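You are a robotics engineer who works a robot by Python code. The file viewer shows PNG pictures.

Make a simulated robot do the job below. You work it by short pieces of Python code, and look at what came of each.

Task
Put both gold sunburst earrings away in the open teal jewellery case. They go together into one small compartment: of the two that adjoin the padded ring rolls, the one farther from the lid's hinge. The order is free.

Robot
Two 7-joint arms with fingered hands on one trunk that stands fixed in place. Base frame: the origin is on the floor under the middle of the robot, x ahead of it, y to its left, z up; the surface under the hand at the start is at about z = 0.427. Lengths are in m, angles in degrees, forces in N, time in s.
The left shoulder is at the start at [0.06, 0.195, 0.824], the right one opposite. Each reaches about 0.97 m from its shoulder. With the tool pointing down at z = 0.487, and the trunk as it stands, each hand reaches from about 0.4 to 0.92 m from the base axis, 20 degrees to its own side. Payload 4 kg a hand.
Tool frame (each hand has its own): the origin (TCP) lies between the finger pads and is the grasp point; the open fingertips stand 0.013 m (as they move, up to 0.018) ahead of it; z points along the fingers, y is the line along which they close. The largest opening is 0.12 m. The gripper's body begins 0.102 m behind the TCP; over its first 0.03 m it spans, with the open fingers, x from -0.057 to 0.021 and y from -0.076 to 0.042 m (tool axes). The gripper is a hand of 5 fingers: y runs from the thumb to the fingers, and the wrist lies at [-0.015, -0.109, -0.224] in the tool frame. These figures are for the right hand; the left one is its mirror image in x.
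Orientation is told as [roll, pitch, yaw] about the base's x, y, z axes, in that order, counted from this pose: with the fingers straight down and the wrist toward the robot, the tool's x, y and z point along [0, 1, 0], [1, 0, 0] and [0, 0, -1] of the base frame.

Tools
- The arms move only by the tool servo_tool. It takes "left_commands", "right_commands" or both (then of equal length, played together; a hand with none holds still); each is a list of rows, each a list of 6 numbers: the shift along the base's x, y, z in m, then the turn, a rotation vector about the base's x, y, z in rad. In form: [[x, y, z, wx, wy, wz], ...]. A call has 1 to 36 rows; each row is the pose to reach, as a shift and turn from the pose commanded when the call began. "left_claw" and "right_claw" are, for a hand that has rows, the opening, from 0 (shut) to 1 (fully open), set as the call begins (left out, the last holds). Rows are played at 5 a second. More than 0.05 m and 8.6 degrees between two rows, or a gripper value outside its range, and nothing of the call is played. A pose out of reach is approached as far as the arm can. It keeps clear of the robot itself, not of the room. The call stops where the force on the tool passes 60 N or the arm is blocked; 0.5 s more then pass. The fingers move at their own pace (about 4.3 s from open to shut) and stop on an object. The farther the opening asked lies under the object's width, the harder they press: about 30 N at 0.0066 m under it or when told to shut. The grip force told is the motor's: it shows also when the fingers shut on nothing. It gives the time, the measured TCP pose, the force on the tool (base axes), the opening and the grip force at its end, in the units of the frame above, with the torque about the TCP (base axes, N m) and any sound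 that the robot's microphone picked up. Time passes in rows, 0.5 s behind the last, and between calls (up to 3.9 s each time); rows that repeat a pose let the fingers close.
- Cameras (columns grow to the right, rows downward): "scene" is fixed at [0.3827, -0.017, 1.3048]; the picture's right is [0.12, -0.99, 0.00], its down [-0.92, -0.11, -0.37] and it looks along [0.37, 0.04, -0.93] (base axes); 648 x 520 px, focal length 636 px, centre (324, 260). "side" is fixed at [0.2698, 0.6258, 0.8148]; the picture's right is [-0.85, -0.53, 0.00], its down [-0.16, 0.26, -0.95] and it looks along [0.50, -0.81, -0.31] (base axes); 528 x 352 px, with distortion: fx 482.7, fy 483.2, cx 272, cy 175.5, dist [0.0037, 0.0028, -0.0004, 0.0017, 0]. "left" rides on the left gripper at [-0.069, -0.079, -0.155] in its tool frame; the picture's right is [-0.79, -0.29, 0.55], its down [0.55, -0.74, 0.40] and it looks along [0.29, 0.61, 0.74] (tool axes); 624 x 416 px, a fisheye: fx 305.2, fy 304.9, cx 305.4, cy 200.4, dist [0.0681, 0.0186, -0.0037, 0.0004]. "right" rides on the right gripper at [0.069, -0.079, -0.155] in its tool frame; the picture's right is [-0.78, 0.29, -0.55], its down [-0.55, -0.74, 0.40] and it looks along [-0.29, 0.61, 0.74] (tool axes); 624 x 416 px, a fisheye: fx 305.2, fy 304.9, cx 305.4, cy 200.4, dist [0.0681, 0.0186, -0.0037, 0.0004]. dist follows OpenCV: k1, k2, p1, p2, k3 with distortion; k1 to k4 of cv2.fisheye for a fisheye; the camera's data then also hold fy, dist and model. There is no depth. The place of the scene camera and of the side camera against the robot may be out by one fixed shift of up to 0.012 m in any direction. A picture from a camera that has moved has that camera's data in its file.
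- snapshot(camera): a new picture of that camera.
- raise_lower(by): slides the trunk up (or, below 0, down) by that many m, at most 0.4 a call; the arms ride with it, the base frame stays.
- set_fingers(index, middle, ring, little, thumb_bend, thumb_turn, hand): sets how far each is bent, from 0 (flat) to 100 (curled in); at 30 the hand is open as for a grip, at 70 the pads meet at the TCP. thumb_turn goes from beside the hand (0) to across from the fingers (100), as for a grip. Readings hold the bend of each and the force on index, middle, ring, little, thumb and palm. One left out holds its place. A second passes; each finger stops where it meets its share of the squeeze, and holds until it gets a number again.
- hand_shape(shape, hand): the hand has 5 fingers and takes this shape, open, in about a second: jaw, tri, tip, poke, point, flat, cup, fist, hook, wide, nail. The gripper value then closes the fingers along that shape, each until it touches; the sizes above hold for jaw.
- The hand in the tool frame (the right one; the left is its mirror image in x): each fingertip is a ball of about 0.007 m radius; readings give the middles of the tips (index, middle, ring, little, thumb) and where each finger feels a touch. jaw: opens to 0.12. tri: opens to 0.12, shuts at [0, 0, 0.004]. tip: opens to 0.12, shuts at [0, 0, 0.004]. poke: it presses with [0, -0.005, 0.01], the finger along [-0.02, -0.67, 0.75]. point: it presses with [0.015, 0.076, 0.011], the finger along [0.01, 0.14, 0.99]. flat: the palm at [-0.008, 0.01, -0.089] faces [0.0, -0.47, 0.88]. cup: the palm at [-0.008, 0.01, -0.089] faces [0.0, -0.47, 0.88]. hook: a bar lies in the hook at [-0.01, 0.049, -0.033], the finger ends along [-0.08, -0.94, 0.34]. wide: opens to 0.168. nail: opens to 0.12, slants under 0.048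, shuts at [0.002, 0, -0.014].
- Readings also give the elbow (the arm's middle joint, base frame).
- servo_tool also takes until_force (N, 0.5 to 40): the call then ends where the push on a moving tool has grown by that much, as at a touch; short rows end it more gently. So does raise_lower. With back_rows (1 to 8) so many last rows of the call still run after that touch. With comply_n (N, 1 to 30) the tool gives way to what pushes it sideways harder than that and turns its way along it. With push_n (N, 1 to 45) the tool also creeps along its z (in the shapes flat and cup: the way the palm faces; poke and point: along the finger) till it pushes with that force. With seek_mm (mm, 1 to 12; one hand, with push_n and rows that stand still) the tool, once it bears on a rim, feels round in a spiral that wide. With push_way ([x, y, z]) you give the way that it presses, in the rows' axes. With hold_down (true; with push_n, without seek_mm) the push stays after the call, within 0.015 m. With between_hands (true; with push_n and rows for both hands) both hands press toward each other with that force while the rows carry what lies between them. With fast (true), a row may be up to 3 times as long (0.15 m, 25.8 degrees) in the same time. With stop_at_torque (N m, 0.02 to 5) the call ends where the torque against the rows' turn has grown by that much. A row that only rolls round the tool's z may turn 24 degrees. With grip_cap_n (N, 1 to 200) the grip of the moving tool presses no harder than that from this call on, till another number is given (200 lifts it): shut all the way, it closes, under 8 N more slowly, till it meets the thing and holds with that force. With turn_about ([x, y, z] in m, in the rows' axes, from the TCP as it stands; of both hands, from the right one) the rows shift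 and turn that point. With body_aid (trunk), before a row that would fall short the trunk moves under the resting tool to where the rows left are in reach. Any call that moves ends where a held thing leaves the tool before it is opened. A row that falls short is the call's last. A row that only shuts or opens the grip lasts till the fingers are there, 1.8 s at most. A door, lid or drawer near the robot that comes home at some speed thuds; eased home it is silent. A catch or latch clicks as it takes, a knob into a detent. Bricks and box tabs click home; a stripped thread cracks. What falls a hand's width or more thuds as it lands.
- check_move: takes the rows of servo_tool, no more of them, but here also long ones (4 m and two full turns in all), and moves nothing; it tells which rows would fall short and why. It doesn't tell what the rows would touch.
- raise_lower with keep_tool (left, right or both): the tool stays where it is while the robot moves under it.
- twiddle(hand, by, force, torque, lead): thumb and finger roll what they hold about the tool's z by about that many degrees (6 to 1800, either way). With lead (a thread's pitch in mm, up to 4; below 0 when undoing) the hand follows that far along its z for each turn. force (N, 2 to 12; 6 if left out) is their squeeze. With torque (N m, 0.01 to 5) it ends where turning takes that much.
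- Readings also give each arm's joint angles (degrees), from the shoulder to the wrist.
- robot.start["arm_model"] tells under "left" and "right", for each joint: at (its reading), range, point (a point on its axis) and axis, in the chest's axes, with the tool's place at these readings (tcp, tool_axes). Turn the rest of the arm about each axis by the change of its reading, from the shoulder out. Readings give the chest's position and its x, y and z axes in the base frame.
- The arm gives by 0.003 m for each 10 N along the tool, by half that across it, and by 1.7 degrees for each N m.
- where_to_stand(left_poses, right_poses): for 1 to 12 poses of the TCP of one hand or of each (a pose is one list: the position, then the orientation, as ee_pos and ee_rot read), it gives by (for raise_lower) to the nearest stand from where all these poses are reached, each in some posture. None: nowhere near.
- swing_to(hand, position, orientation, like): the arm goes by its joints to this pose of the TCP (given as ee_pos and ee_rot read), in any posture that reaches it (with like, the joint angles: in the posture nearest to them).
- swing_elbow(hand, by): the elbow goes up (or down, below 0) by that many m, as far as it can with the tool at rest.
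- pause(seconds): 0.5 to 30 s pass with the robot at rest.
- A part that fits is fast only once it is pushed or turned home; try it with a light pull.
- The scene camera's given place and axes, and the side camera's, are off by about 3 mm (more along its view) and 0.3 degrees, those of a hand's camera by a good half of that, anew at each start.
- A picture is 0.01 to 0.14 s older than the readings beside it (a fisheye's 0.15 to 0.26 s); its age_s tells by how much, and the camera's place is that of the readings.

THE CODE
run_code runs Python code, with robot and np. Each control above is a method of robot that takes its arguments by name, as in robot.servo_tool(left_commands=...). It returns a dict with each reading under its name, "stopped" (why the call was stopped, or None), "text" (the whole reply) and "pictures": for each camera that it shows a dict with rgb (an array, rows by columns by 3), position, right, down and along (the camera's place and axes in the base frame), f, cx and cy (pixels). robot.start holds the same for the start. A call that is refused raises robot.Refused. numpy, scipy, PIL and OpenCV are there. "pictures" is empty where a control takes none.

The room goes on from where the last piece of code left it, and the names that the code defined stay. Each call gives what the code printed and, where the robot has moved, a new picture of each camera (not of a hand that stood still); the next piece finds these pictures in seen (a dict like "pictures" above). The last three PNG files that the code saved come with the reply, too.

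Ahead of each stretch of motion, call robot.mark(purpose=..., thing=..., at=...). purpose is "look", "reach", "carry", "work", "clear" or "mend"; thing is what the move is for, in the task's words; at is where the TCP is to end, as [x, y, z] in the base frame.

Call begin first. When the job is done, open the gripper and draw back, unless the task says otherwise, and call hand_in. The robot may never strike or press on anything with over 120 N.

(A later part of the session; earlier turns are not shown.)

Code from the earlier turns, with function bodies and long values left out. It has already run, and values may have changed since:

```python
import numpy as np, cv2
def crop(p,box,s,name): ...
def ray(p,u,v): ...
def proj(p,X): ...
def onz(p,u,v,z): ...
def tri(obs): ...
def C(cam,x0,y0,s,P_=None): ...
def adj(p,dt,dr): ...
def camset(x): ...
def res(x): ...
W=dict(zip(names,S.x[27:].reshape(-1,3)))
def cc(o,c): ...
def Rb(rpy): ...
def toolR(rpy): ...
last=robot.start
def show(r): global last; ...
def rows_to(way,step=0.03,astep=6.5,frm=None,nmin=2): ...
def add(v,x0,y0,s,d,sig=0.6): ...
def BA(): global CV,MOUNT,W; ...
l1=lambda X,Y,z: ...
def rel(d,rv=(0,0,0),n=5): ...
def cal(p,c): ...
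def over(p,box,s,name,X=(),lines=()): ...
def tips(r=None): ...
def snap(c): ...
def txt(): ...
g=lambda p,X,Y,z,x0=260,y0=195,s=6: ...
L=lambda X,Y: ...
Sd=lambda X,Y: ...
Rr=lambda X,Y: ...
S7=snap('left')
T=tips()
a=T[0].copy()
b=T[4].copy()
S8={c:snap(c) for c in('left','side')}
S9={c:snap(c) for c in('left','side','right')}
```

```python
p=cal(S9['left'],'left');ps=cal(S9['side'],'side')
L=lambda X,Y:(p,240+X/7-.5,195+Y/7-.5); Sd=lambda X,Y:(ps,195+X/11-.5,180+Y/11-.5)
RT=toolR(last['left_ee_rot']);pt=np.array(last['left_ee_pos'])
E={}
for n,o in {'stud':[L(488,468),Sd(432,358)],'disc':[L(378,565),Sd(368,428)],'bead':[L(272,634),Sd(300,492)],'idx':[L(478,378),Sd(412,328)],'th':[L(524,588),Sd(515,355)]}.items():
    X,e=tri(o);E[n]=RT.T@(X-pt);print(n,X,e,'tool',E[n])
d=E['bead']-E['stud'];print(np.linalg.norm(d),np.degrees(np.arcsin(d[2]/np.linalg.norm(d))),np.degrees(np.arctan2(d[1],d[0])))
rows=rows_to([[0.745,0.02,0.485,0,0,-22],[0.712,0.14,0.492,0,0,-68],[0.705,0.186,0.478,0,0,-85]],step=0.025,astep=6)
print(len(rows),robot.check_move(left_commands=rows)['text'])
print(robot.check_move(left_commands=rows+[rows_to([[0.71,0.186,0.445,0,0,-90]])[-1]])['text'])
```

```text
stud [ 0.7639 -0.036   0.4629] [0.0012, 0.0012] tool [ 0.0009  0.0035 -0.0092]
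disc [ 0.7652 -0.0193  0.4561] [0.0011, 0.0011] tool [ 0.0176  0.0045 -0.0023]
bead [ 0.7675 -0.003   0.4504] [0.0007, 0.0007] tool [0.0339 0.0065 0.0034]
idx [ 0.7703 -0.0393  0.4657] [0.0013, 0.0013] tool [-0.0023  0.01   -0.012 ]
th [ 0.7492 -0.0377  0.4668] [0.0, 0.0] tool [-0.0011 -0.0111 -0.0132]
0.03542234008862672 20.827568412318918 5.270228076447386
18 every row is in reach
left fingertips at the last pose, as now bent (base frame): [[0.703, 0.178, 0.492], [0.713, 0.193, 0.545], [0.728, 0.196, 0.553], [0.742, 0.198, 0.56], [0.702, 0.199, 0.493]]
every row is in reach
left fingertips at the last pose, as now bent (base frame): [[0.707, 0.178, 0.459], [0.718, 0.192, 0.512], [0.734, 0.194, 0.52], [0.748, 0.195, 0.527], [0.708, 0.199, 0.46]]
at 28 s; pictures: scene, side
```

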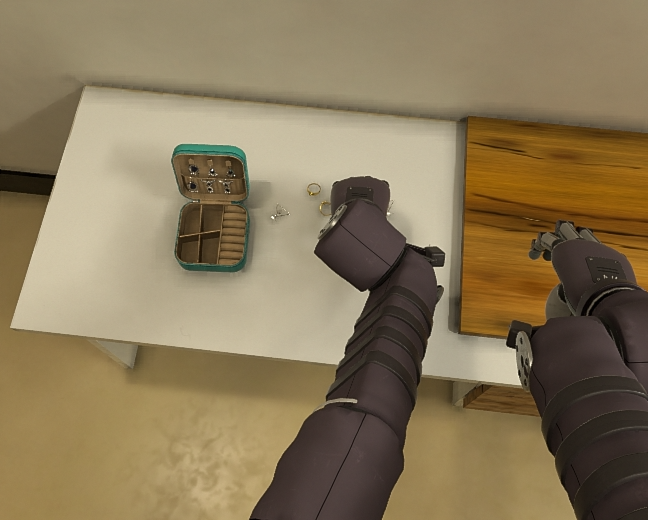

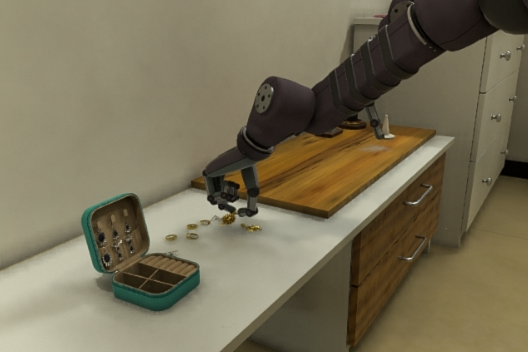

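```python
robot.mark(purpose='carry',thing='first gold sunburst earring',at=[0.705,0.188,0.482])
rows=rows_to([[0.745,0.02,0.487,0,0,-21],[0.712,0.14,0.494,0,0,-64],[0.7047,0.1883,0.482,0,0,-79.5]],step=0.025,astep=6)
show(robot.servo_tool(left_commands=rows));txt()
S10={c:snap(c) for c in('left','side','right','scene')}
comp=np.array([W[n] for n in('near_m','near_r','div_r','cross','near_m')])
over(cal(S10['left'],'left'),(240,195,420,375),6,'a.png',[],[comp])
over(cal(S10['side'],'side'),(110,200,230,320),9,'b.png',[],[comp])
over(cal(S10['right'],'right'),(0,0,110,120),9,'c.png',[],[comp])
```

```text
stopped: None t 32.3
  ee_pos [0.7042, 0.1874, 0.4825]
  ee_rot [-0.2, -0.1, -79.5]
  contact_force [0.2, 0.1, 0.6]
  grip_width 0.005
  gripper_force 4.4
  bend [74.0, 98.0, 100.0, 100.0, 53.0, 100.0]
  finger forces [3.8, 0.0, 0.0, 0.0, 6.8, 0.1]
  fingertips [[-0.0034, 0.0085, -0.0128], [0.0084, -0.0062, -0.0665], [0.0235, -0.0079, -0.0753], [0.0383, -0.0089, -0.0812], [-0.0021, -0.0133, -0.0143]]
  joint angles [21.8, 56.3, 37.0, 65.6, -15.9, 58.6, -73.9]
  elbow [0.3547, 0.3428, 0.8221]
  tips base [0.7024 0.1785 0.4953] [0.6998 0.2001 0.4968] mid [0.7011 0.1893 0.4961]
left_touch: [[-0.0002, 0.0031, -0.0069], -, -, -, [0.0, -0.0093, -0.0066]]
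at 32 s; pictures: scene, left, side, a.png, b.png, c.png
```

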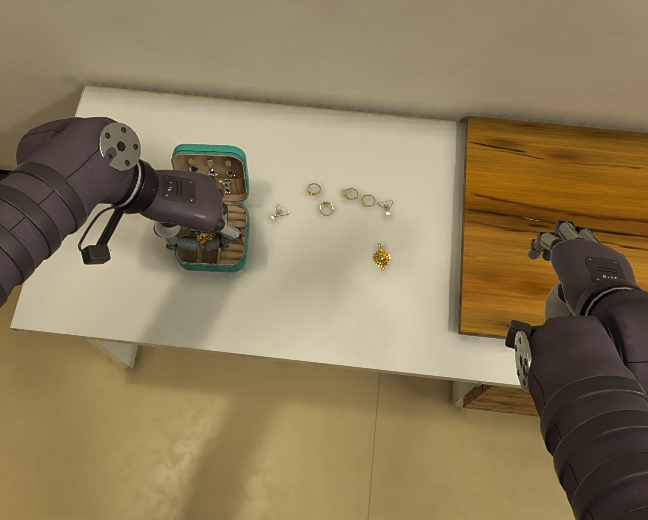

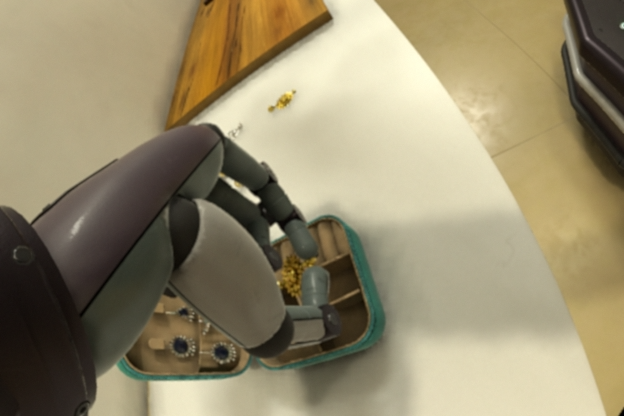

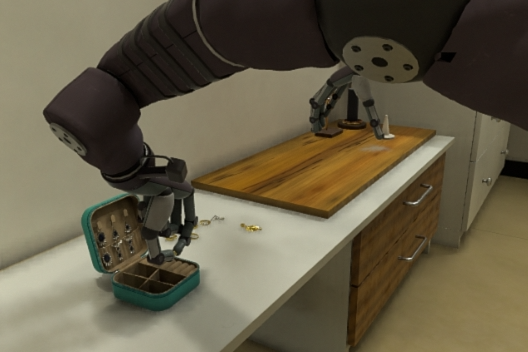

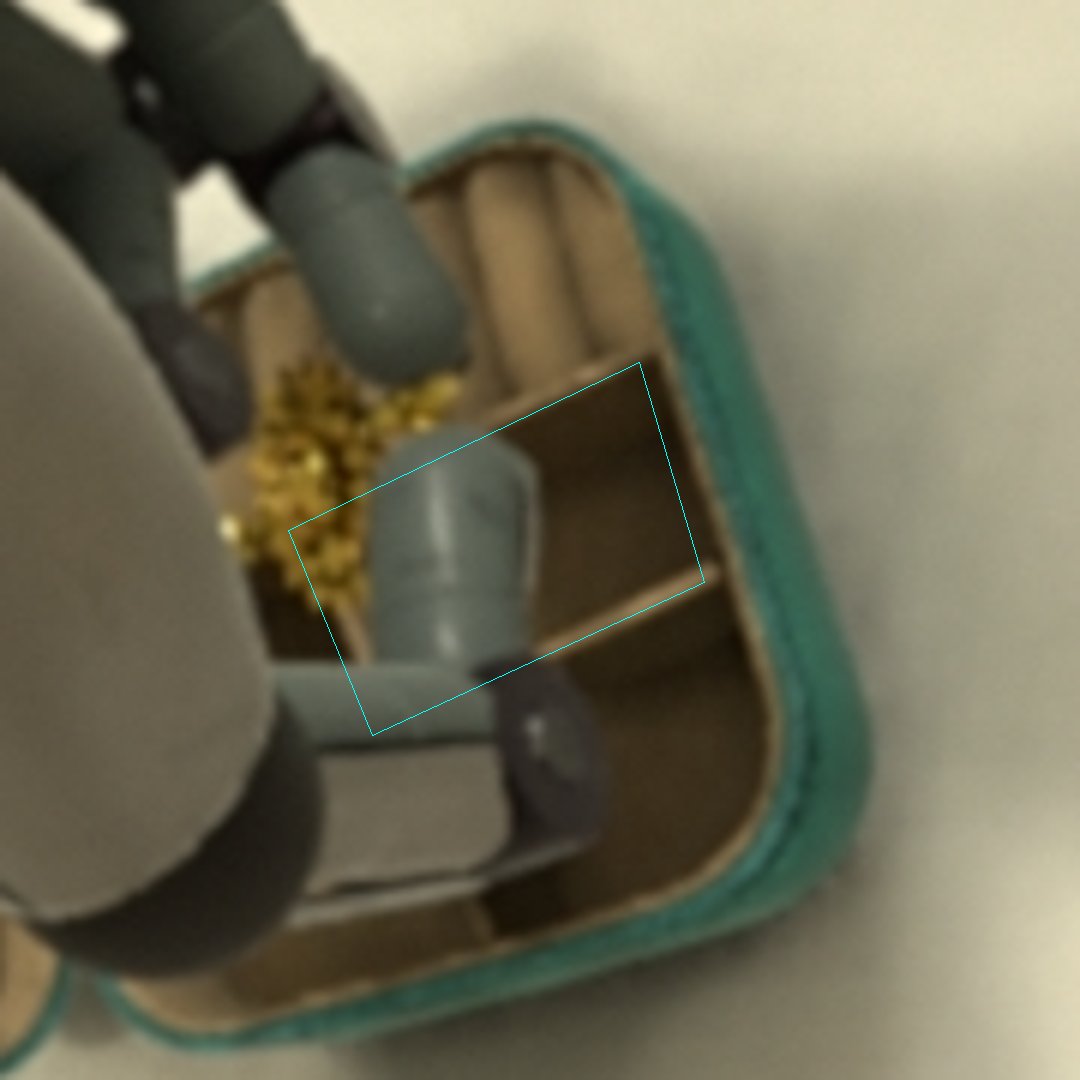

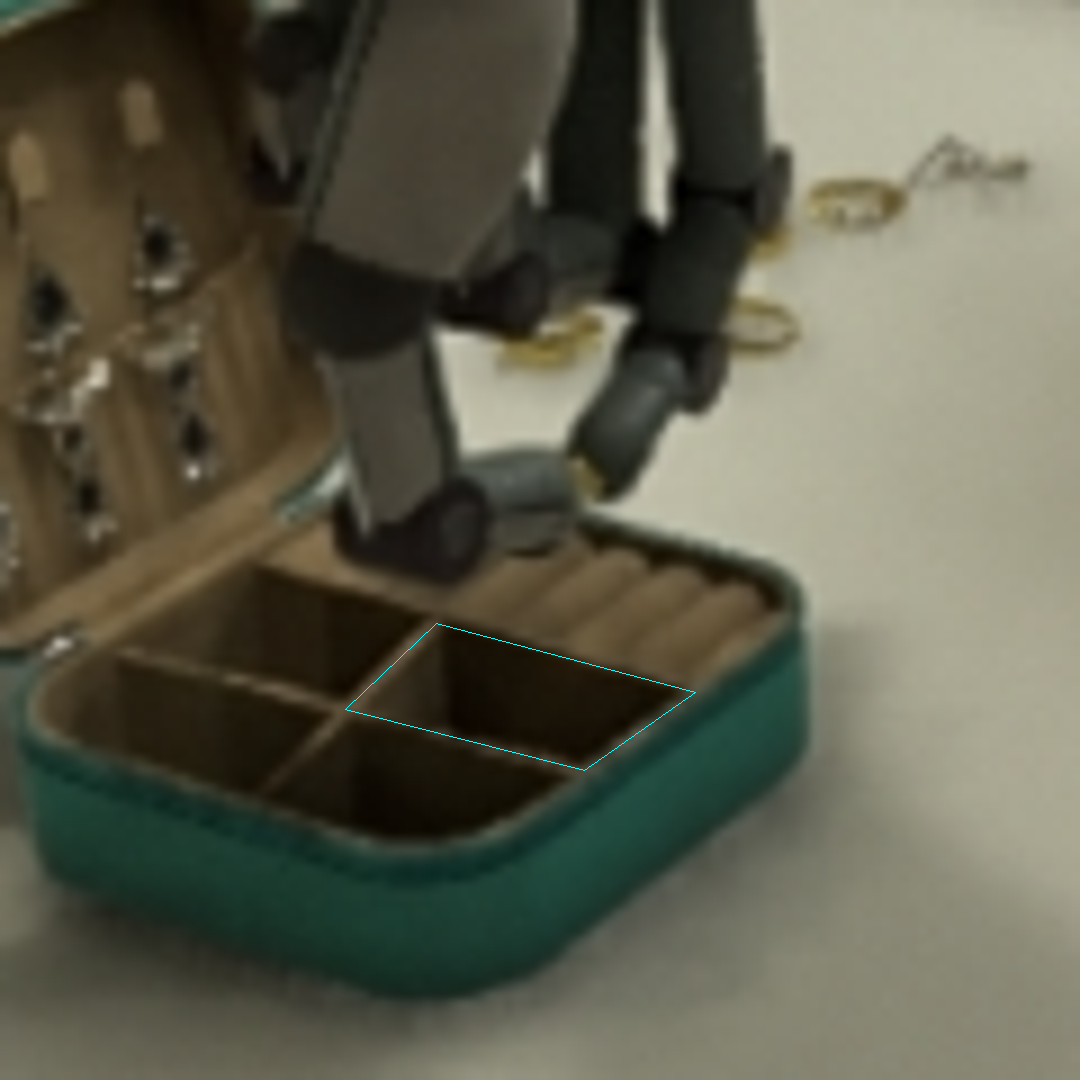

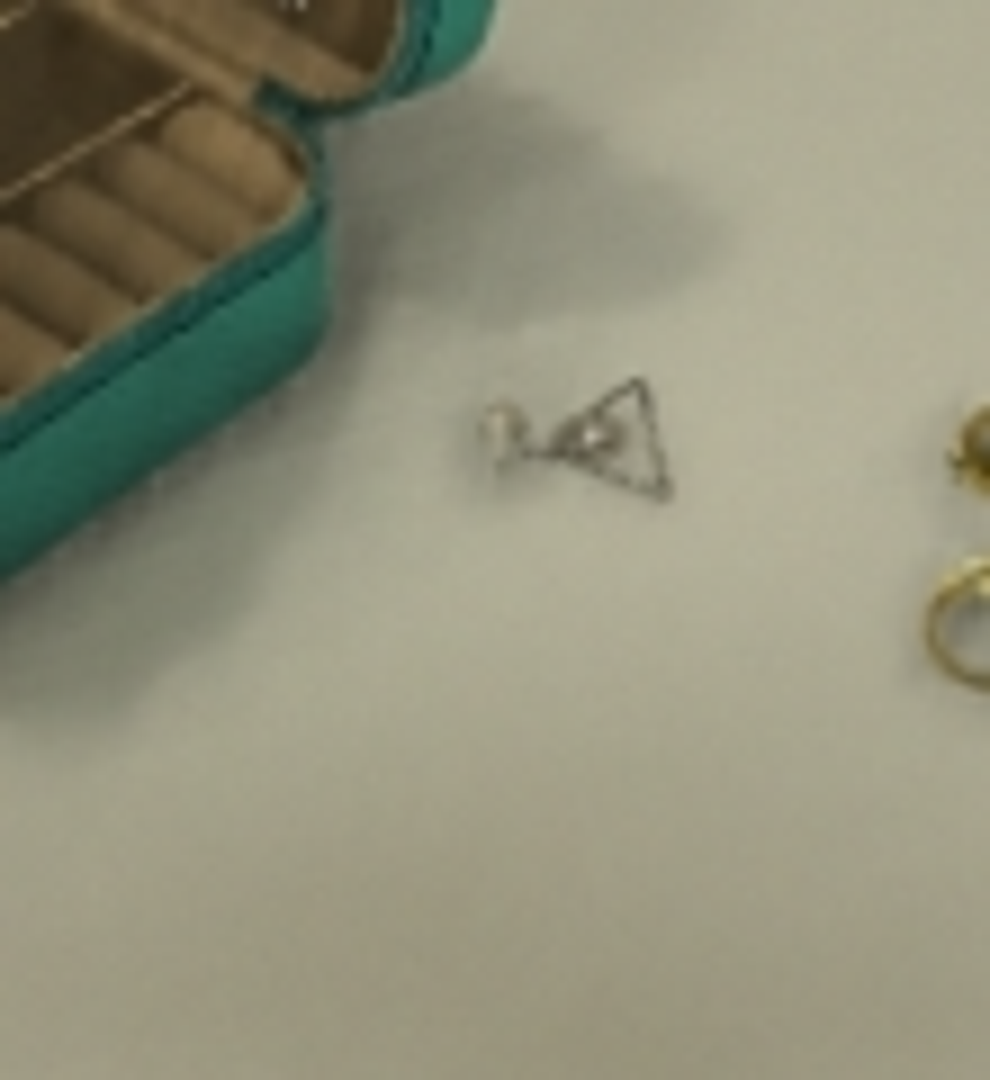

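```python
RT=toolR(last['left_ee_rot']);pt=np.array(last['left_ee_pos'])
Et={'stud':[0,0.0015,-0.010],'disc':[0.0166,0.0025,-0.003],'bead':[0.033,0.0045,0.0025]}
X=[pt+RT@np.array(v) for v in Et.values()];T=tips()
over(cal(S10['scene'],'scene'),(165,205,245,280),13,'a.png',X+[T[0],T[4]],[comp])
over(cal(S10['left'],'left'),(240,195,420,375),6,'b.png',X+[T[0],T[4]])
p=cal(S10['left'],'left');ps=cal(S10['side'],'side');pc=cal(S10['scene'],'scene')
L=lambda X,Y:(p,240+X/6-.5,195+Y/6-.5); Sd=lambda X,Y:(ps,110+X/9-.5,200+Y/9-.5)
for z in(0.451,0.453):
  print(z,[onz(*L(*q),z) for q in[(660,345),(500,418),(718,570),(545,650),(345,618)]])
print('stud',*tri([L(418,402),Sd(583,480)]),'idx',*tri([L(408,325),Sd(606,452)]),'th',*tri([L(450,505),Sd(535,497)]))
print(X,T[0],T[4])
```

```text
0.451 [array([0.694 , 0.1705, 0.451 ]), array([0.7163, 0.1719, 0.451 ]), array([0.6933, 0.1986, 0.451 ]), array([0.716 , 0.2013, 0.451 ]), array([0.7423, 0.19  , 0.451 ])]
0.453 [array([0.6932, 0.1714, 0.453 ]), array([0.7153, 0.1728, 0.453 ]), array([0.6925, 0.1992, 0.453 ]), array([0.7151, 0.2018, 0.453 ]), array([0.7411, 0.1907, 0.453 ])]
stud [0.7035 0.1862 0.4942] [0.0004, 0.0004] idx [0.7027 0.18   0.4965] [0.0015, 0.0015] th [0.7004 0.199  0.4977] [0.0009, 0.0009]
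[array([0.7045, 0.1859, 0.4925]), array([0.721 , 0.188 , 0.4854]), array([0.7375, 0.189 , 0.4799])] [0.7024 0.1785 0.4953] [0.6998 0.2001 0.4968]
at 32 s; pictures: a.png, b.png
```

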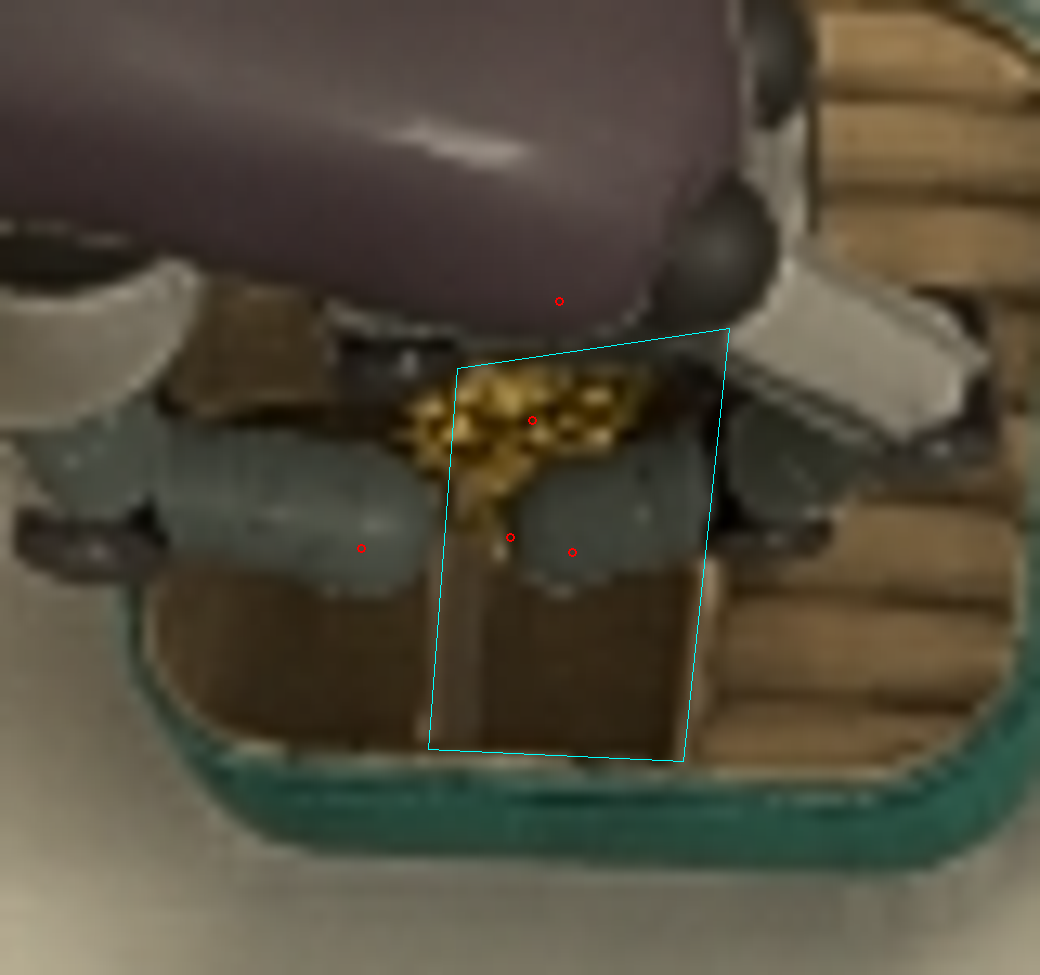

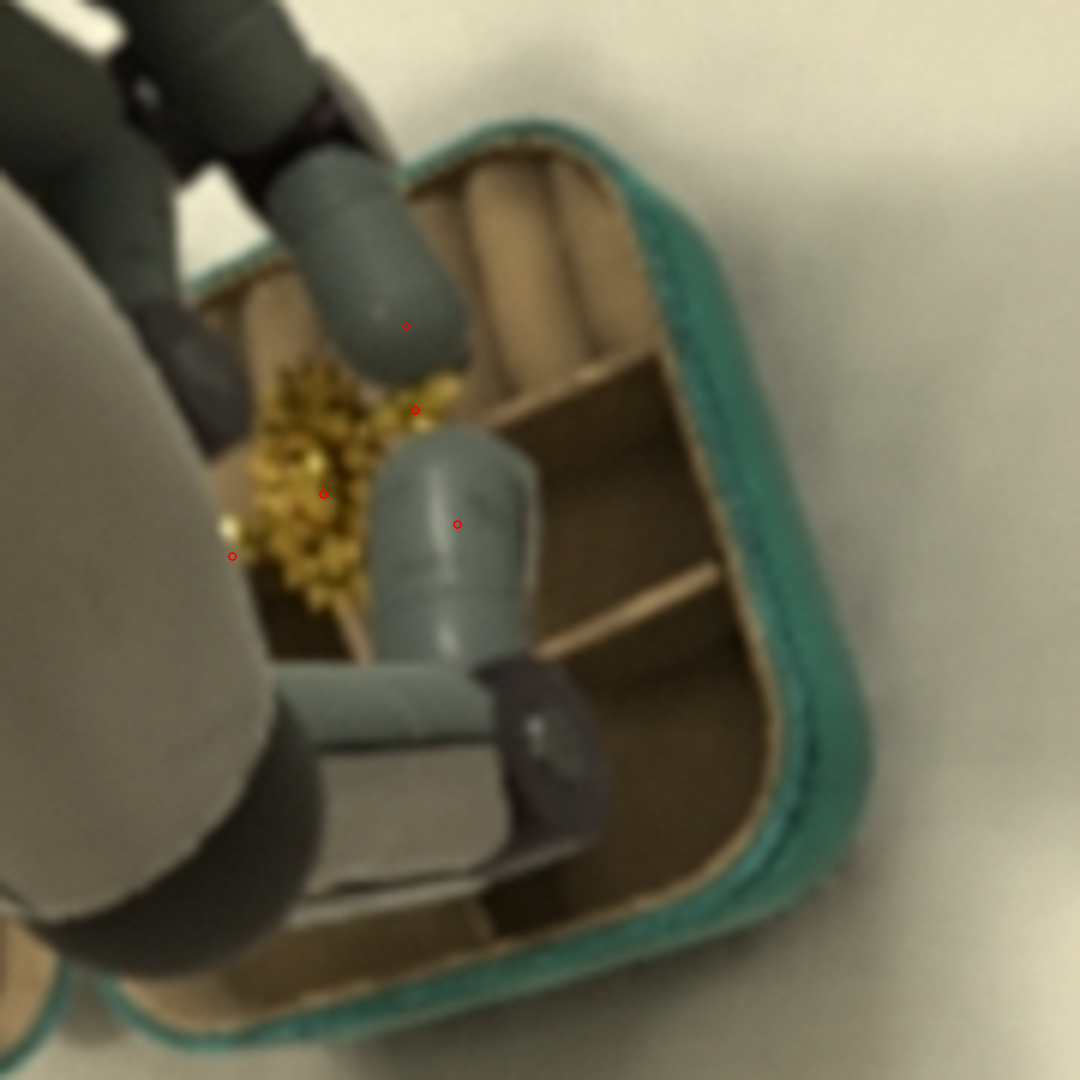

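```python
robot.mark(purpose='carry',thing='first gold sunburst earring',at=[0.702,0.187,0.450])
show(robot.servo_tool(left_commands=[[-0.0015,-0.0003,-0.008,0,0,0],[-0.0025,-0.0005,-0.017,0,0,0],[-0.0025,-0.0005,-0.024,0,0,0],[-0.0025,-0.0005,-0.029,0,0,0],[-0.0025,-0.0005,-0.032,0,0,0]],until_force=2));txt()
S11={c:snap(c) for c in('left','side','scene')}
def casepics(S):
    crop(S['left'],(220,190,400,370),6,'a.png');crop(S['side'],(110,215,220,320),9,'b.png');crop(S['scene'],(165,205,245,280),13,'c.png')
casepics(S11)
```

```text
stopped: None t 34.2
  ee_pos [0.7036, 0.1889, 0.4508]
  ee_rot [-0.2, -0.1, -79.4]
  contact_force [-0.6, 0.2, 0.0]
  grip_width 0.005
  gripper_force 3.9
  bend [74.0, 98.0, 100.0, 100.0, 53.0, 100.0]
  finger forces [3.8, 0.0, 0.0, 0.0, 6.9, 0.0]
  fingertips [[-0.0034, 0.0085, -0.0128], [0.0084, -0.0062, -0.0665], [0.0235, -0.0079, -0.0753], [0.0383, -0.0089, -0.0812], [-0.0021, -0.0133, -0.0143]]
  joint angles [22.5, 58.7, 36.2, 66.1, -16.3, 56.1, -75.3]
  elbow [0.3607, 0.3437, 0.8041]
  tips base [0.7019 0.1799 0.4636] [0.6991 0.2016 0.4651] mid [0.7005 0.1908 0.4644]
left_touch: [[0.0, 0.0028, -0.007], -, -, -, [-0.0003, -0.0091, -0.0068]]
at 34 s; pictures: scene, left, side, a.png, b.png, c.png
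```

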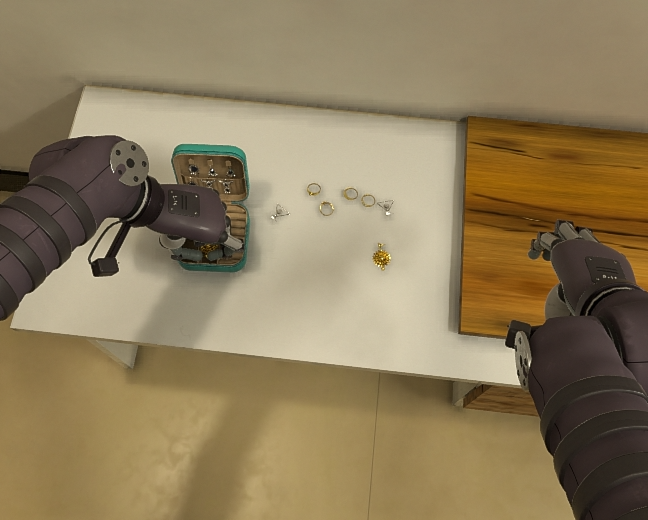

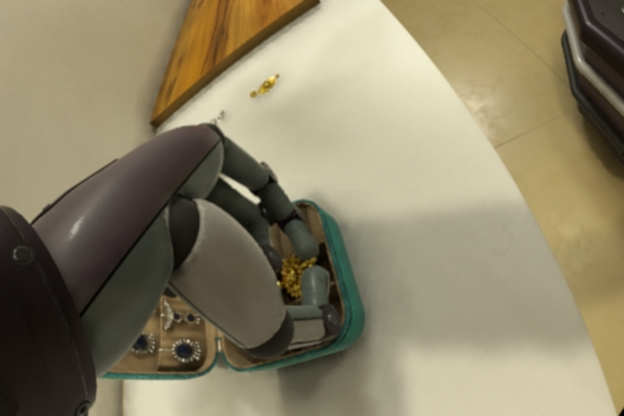

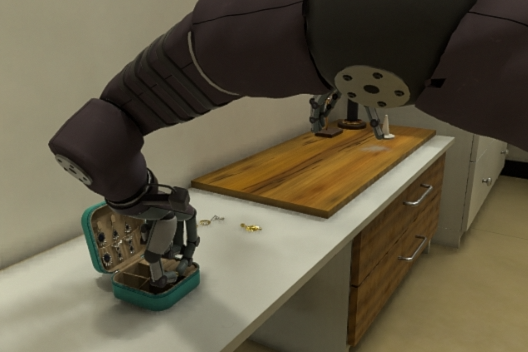

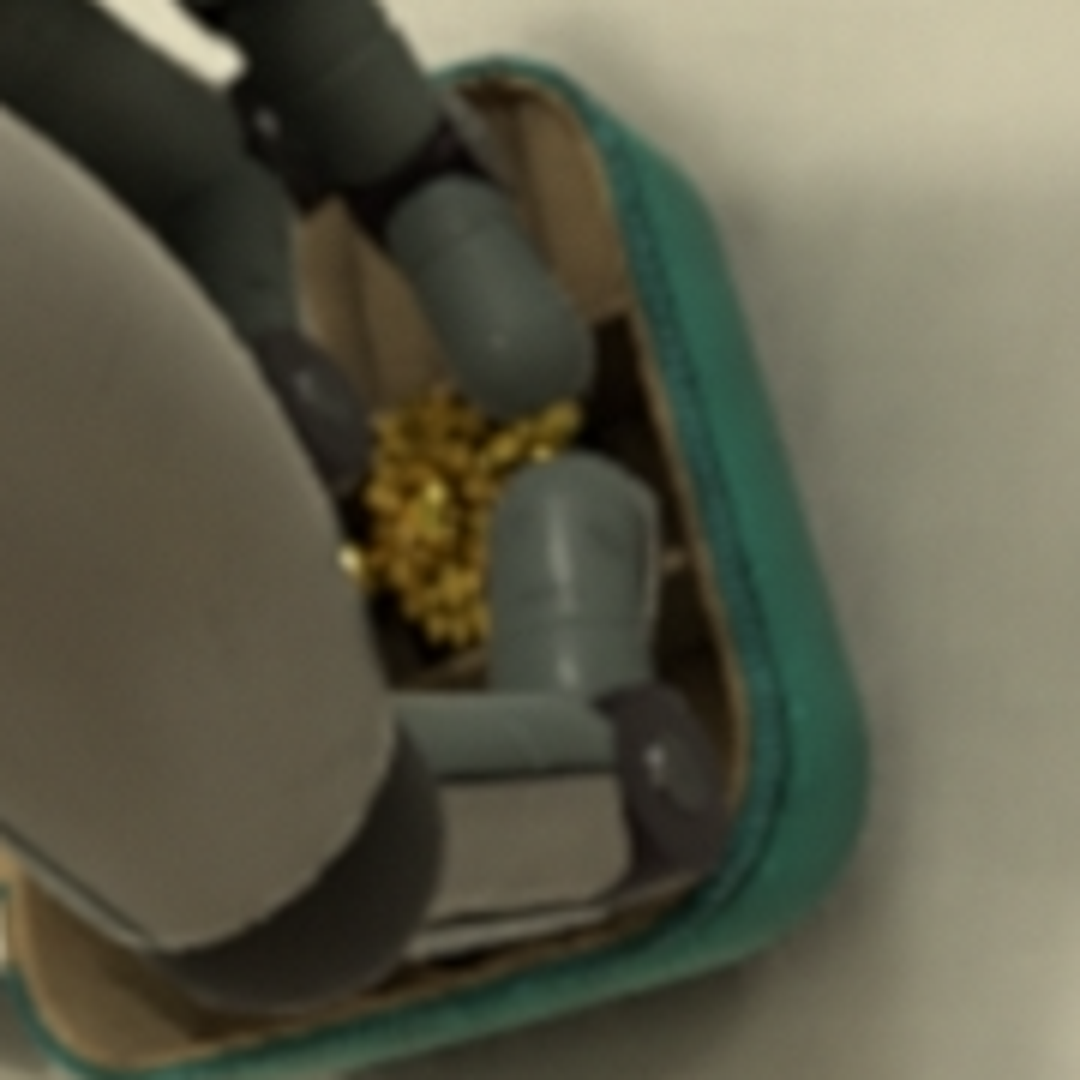

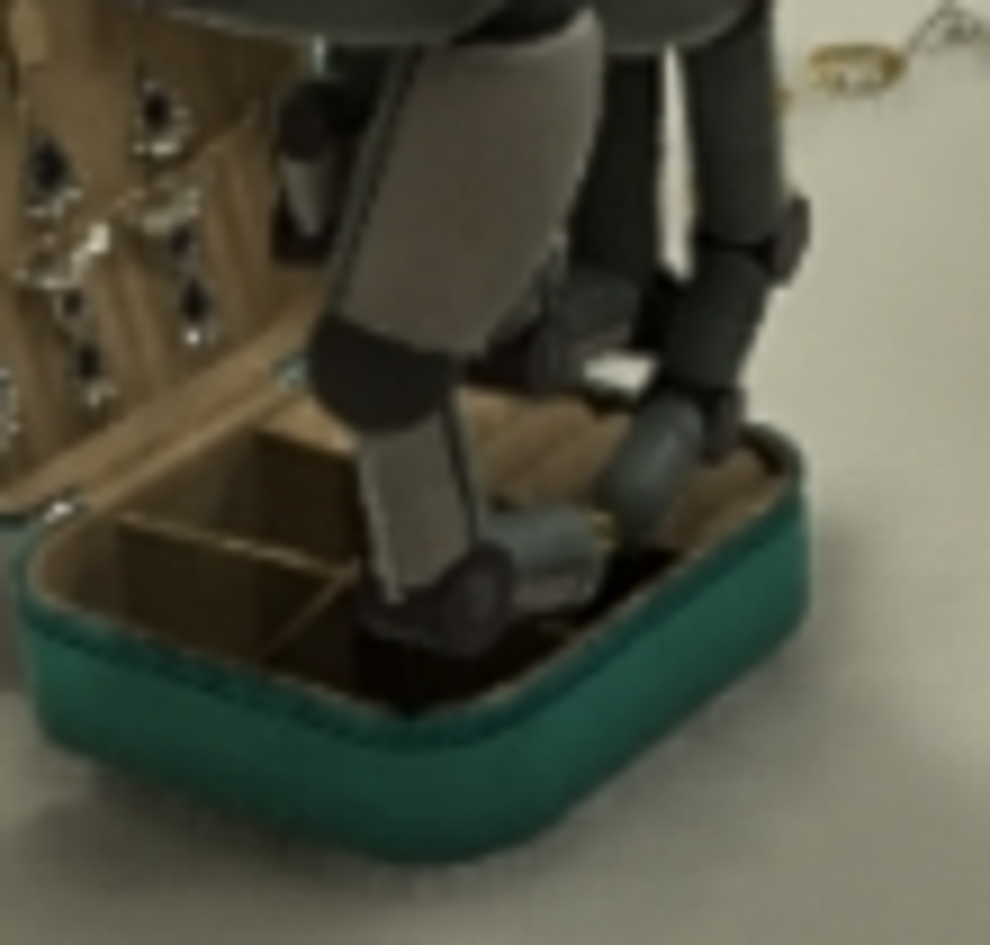

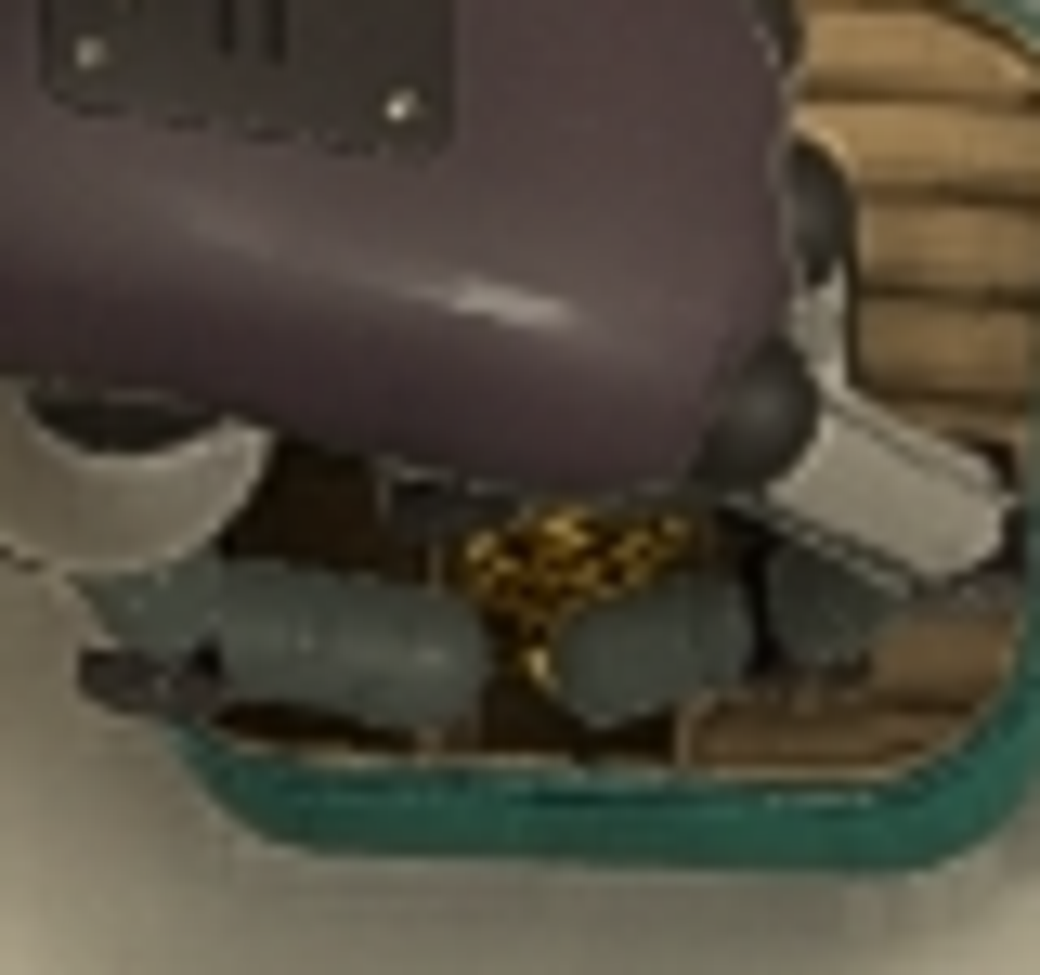

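```python
show(robot.servo_tool(left_commands=[[-0.0005,0,-0.003,0,0,0]],until_force=2));txt()
robot.mark(purpose='clear',thing='first gold sunburst earring',at=[0.703,0.188,0.448])
show(robot.servo_tool(left_commands=[[0]*6],left_claw=0.22));txt()
S12={c:snap(c) for c in('left','side','scene')}
casepics(S12)
```

```text
stopped: None t 34.9
  ee_pos [0.7033, 0.1887, 0.448]
  ee_rot [-0.2, -0.1, -79.5]
  contact_force [0.0, -0.2, -0.4]
  grip_width 0.005
  gripper_force 4.3
  bend [74.0, 98.0, 100.0, 100.0, 53.0, 100.0]
  finger forces [3.7, 0.0, 0.1, 0.0, 6.9, 0.0]
  fingertips [[-0.0034, 0.0085, -0.0128], [0.0084, -0.0062, -0.0665], [0.0235, -0.0079, -0.0753], [0.0383, -0.0089, -0.0812], [-0.0021, -0.0133, -0.0143]]
  joint angles [22.7, 58.9, 36.1, 66.2, -16.4, 55.9, -75.5]
  elbow [0.3587, 0.3462, 0.8049]
  tips base [0.7015 0.1798 0.4608] [0.6989 0.2014 0.4623] mid [0.7002 0.1906 0.4616]
left_touch: [[0.0, 0.0034, -0.0065], -, -, -, [0.0002, -0.0087, -0.0067]]
stopped: None t 35.8
  ee_pos [0.7032, 0.1889, 0.4479]
  ee_rot [-0.2, -0.1, -79.4]
  contact_force [0.5, 0.3, 0.1]
  grip_width 0.0262
  gripper_force 0.0
  bend [70.0, 93.0, 95.0, 96.0, 50.0, 100.0]
  finger forces [0.1, 0.0, 0.0, 0.0, 0.0, 0.0]
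  fingertips [[-0.0007, 0.0206, -0.013], [0.0083, -0.008, -0.0559], [0.0239, -0.0104, -0.0657], [0.0377, -0.0112, -0.0732], [-0.001, -0.0213, -0.0142]]
  joint angles [22.7, 58.9, 36.1, 66.2, -16.4, 55.9, -75.5]
  elbow [0.3587, 0.3462, 0.8049]
  tips base [0.7063 0.1686 0.4609] [0.6983 0.2097 0.4621] mid [0.7023 0.1891 0.4615]
left_mean force: [0.14, 0.06, 0.27]
at 36 s; pictures: scene, left, side, a.png, b.png, c.png
```

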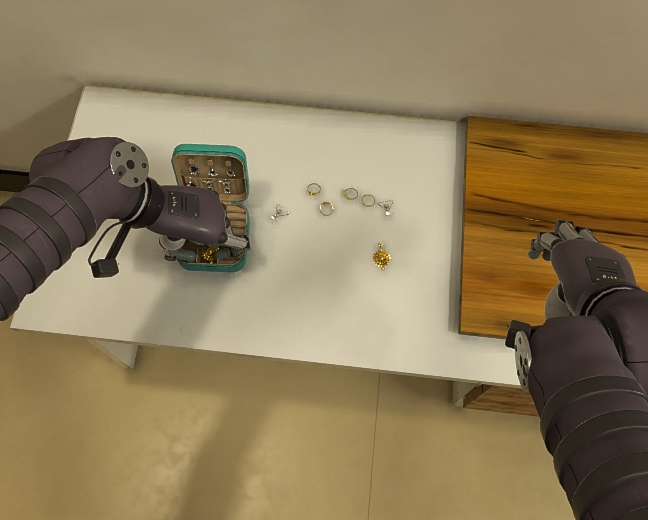

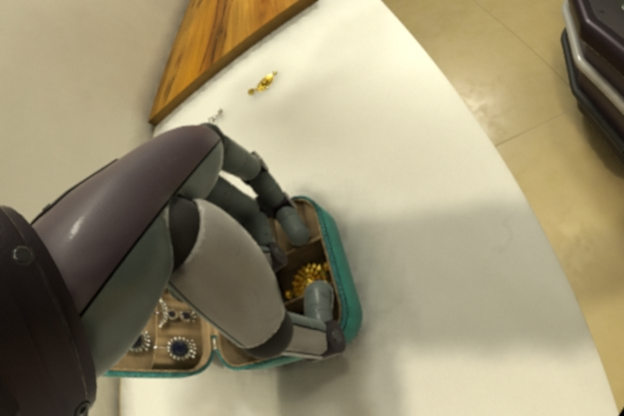

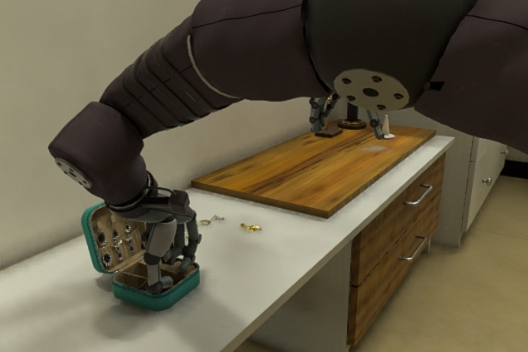

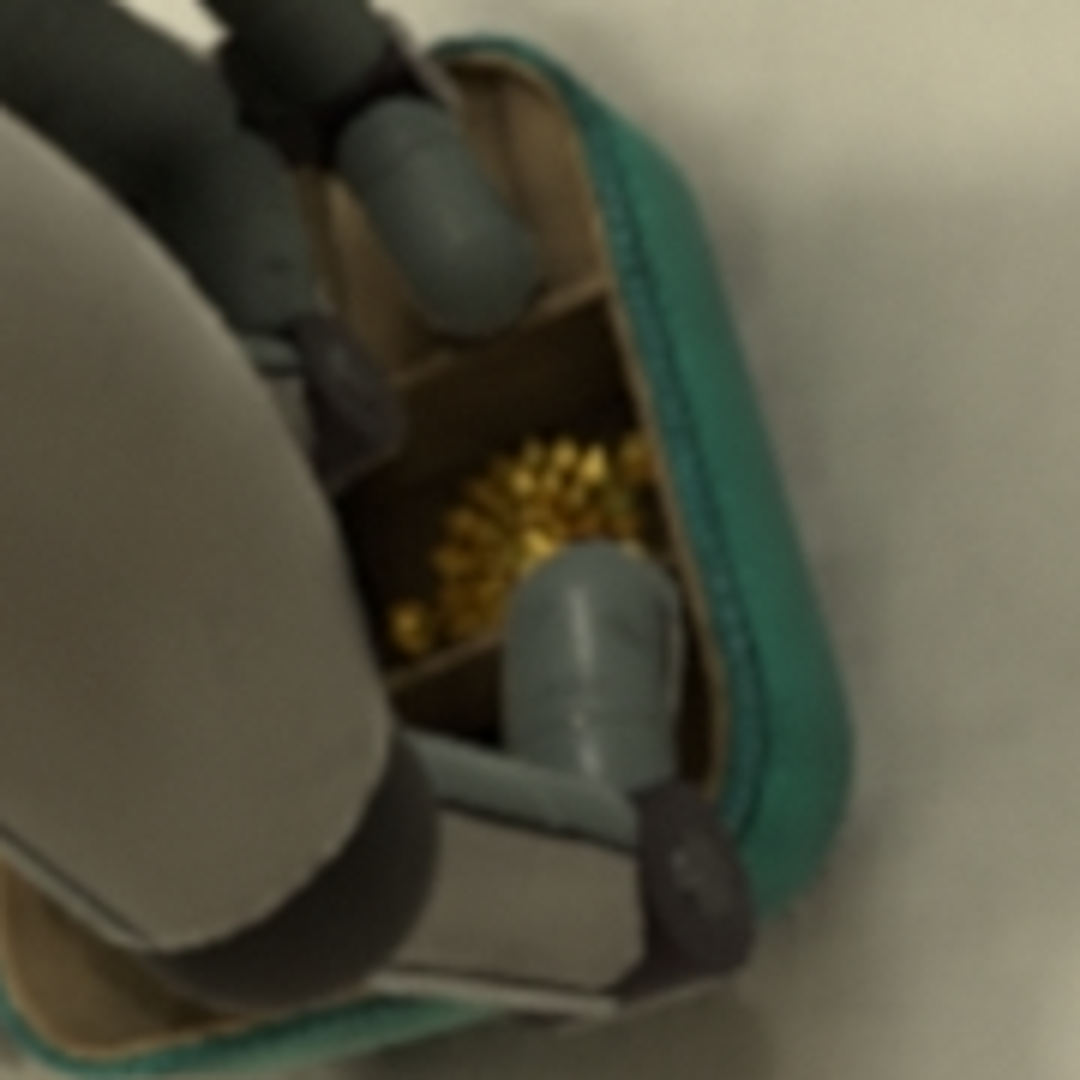

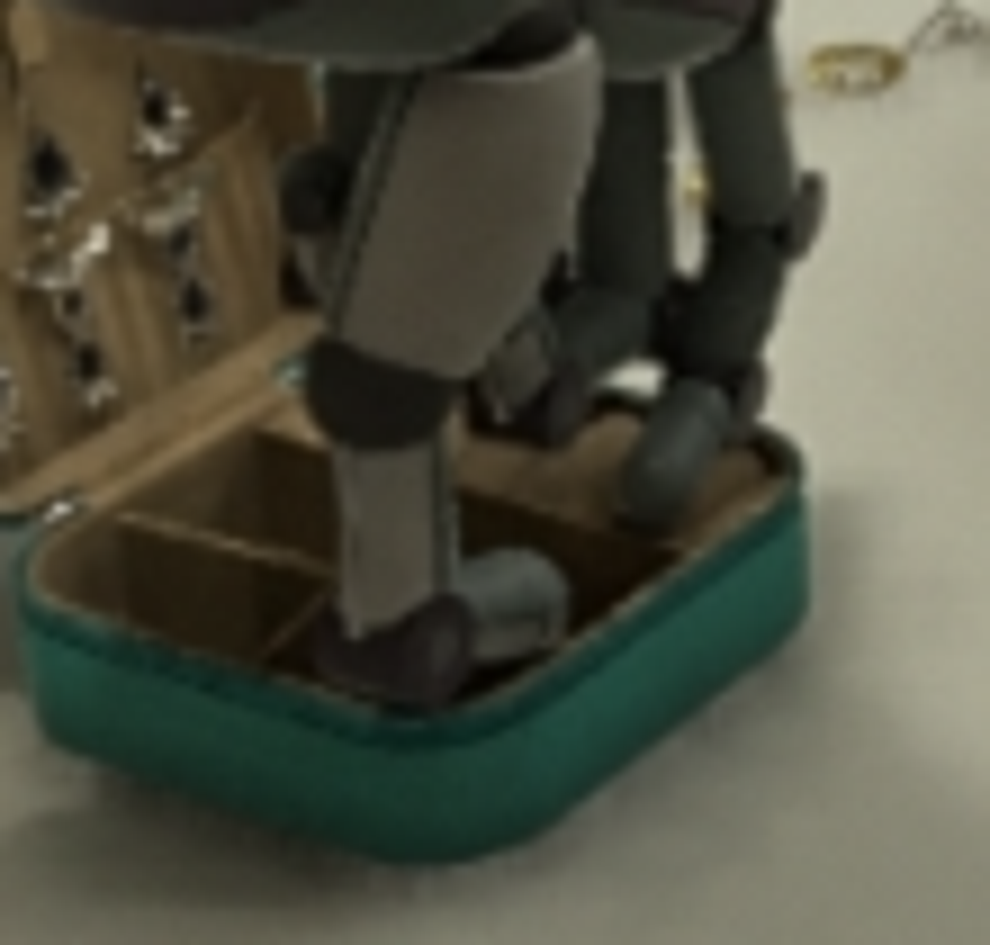

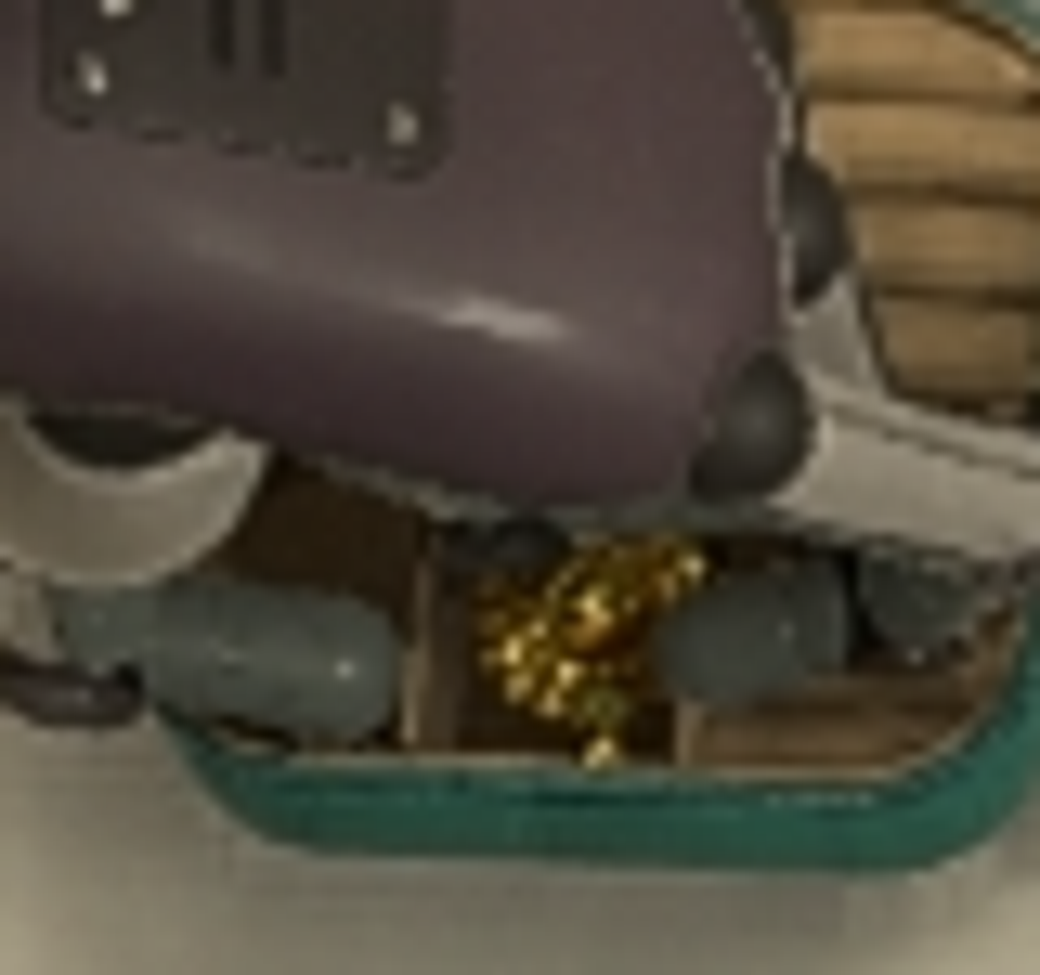

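```python
def tcp_for(X,rpy,tp): return np.array(X)-toolR(rpy)@np.array(tp)
for rpy in([6,0,-78],[8,0,-78],[10,0,-78],[12,0,-78],[4,0,-72],[6,0,-72],[8,0,-72]):
    g_=tcp_for([0.7613,-0.059,0.434],rpy,[-0.002,-0.002,-0.014])
    way=[[0.703,0.183,0.475,0,0,-79],[0.725,0.07,0.482,rpy[0]*.6,0,rpy[2]],[g_[0],g_[1],g_[2]+0.02,*rpy],[*g_,*rpy]]
    print(rpy,g_,robot.check_move(left_commands=rows_to(way))['text'].split('left fingertips')[0])
```

```text
[6, 0, -78] [ 0.7651 -0.0602  0.4203] every row is in reach

[8, 0, -78] [ 0.7656 -0.0601  0.4204] every row is in reach

[10, 0, -78] [ 0.766  -0.06    0.4206] every row is in reach

[12, 0, -78] [ 0.7665 -0.0599  0.4207] every row is in reach

[4, 0, -72] [ 0.7647 -0.06    0.4202] every row is in reach

[6, 0, -72] [ 0.7652 -0.0598  0.4203] every row is in reach

[8, 0, -72] [ 0.7657 -0.0597  0.4204] every row is in reach
at 36 s; pictures: scene, side
```

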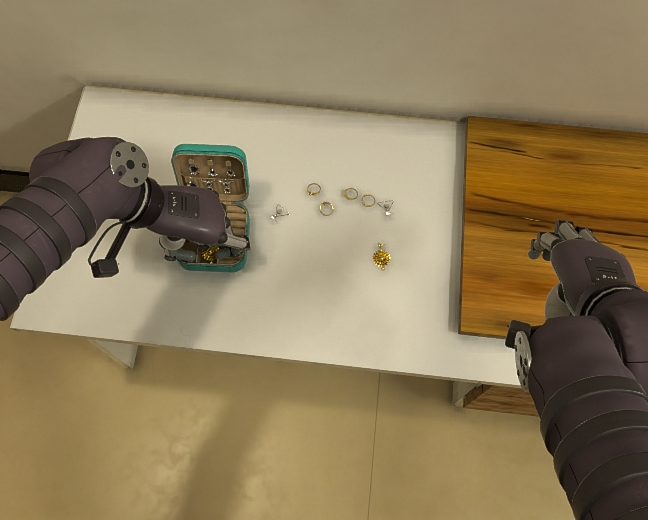

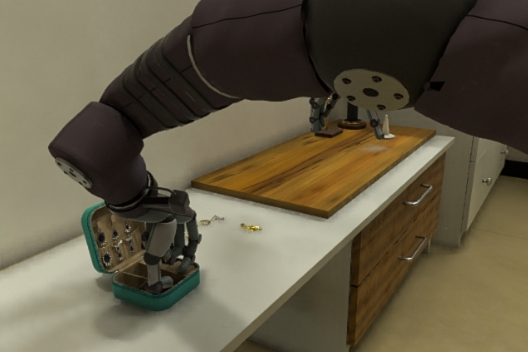

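```python
rpy=[6,0,-79]
g_=tcp_for([0.7613,-0.059,0.434],rpy,[-0.002,-0.002,-0.014])
robot.mark(purpose='reach',thing='second gold sunburst earring',at=[float(g_[0]),float(g_[1]),float(g_[2]+0.011)])
way=[[0.7035,0.184,0.472,0,0,-79.4],[0.722,0.07,0.482,3.5,0,-79],[g_[0]-0.002,g_[1]+0.008,g_[2]+0.034,*rpy],[g_[0],g_[1],g_[2]+0.011,*rpy]]
show(robot.servo_tool(left_commands=rows_to(way,step=0.026)));txt()
S13={c:snap(c) for c in('left','side','right','scene')}
T=tips();a=T[0].copy();b=T[4].copy();a[2]=b[2]=0.4315
over(cal(S13['left'],'left'),(250,185,410,345),7,'a.png',[T[0],T[4],(a+b)/2],[[a,b]])
over(cal(S13['scene'],'scene'),(340,205,425,280),12,'b.png',[T[0],T[4],(a+b)/2],[[a,b]])
over(cal(S13['right'],'right'),(90,75,190,170),10,'c.png',[T[0],T[4],(a+b)/2],[[a,b]])
```

```text
stopped: None t 39.4
  ee_pos [0.7652, -0.06, 0.4324]
  ee_rot [5.8, 0.4, -79.1]
  contact_force [-0.3, -0.4, -1.0]
  grip_width 0.0262
  gripper_force 0.1
  bend [70.0, 93.0, 95.0, 96.0, 50.0, 100.0]
  finger forces [0.0, 0.1, 0.1, 0.0, 0.0, 0.1]
  fingertips [[-0.0007, 0.0206, -0.013], [0.0083, -0.008, -0.0559], [0.0239, -0.0104, -0.0657], [0.0377, -0.0112, -0.0732], [-0.001, -0.0213, -0.0142]]
  joint angles [-4.0, 76.5, 32.4, 46.0, -24.8, 47.6, -59.9]
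  elbow [0.4088, 0.1702, 0.755]
  tips base [ 0.7671 -0.0807  0.4451] [ 0.7588 -0.0396  0.4466] mid [ 0.763  -0.0602  0.4458]
at 39 s; pictures: scene, left, side, a.png, b.png, c.png
```

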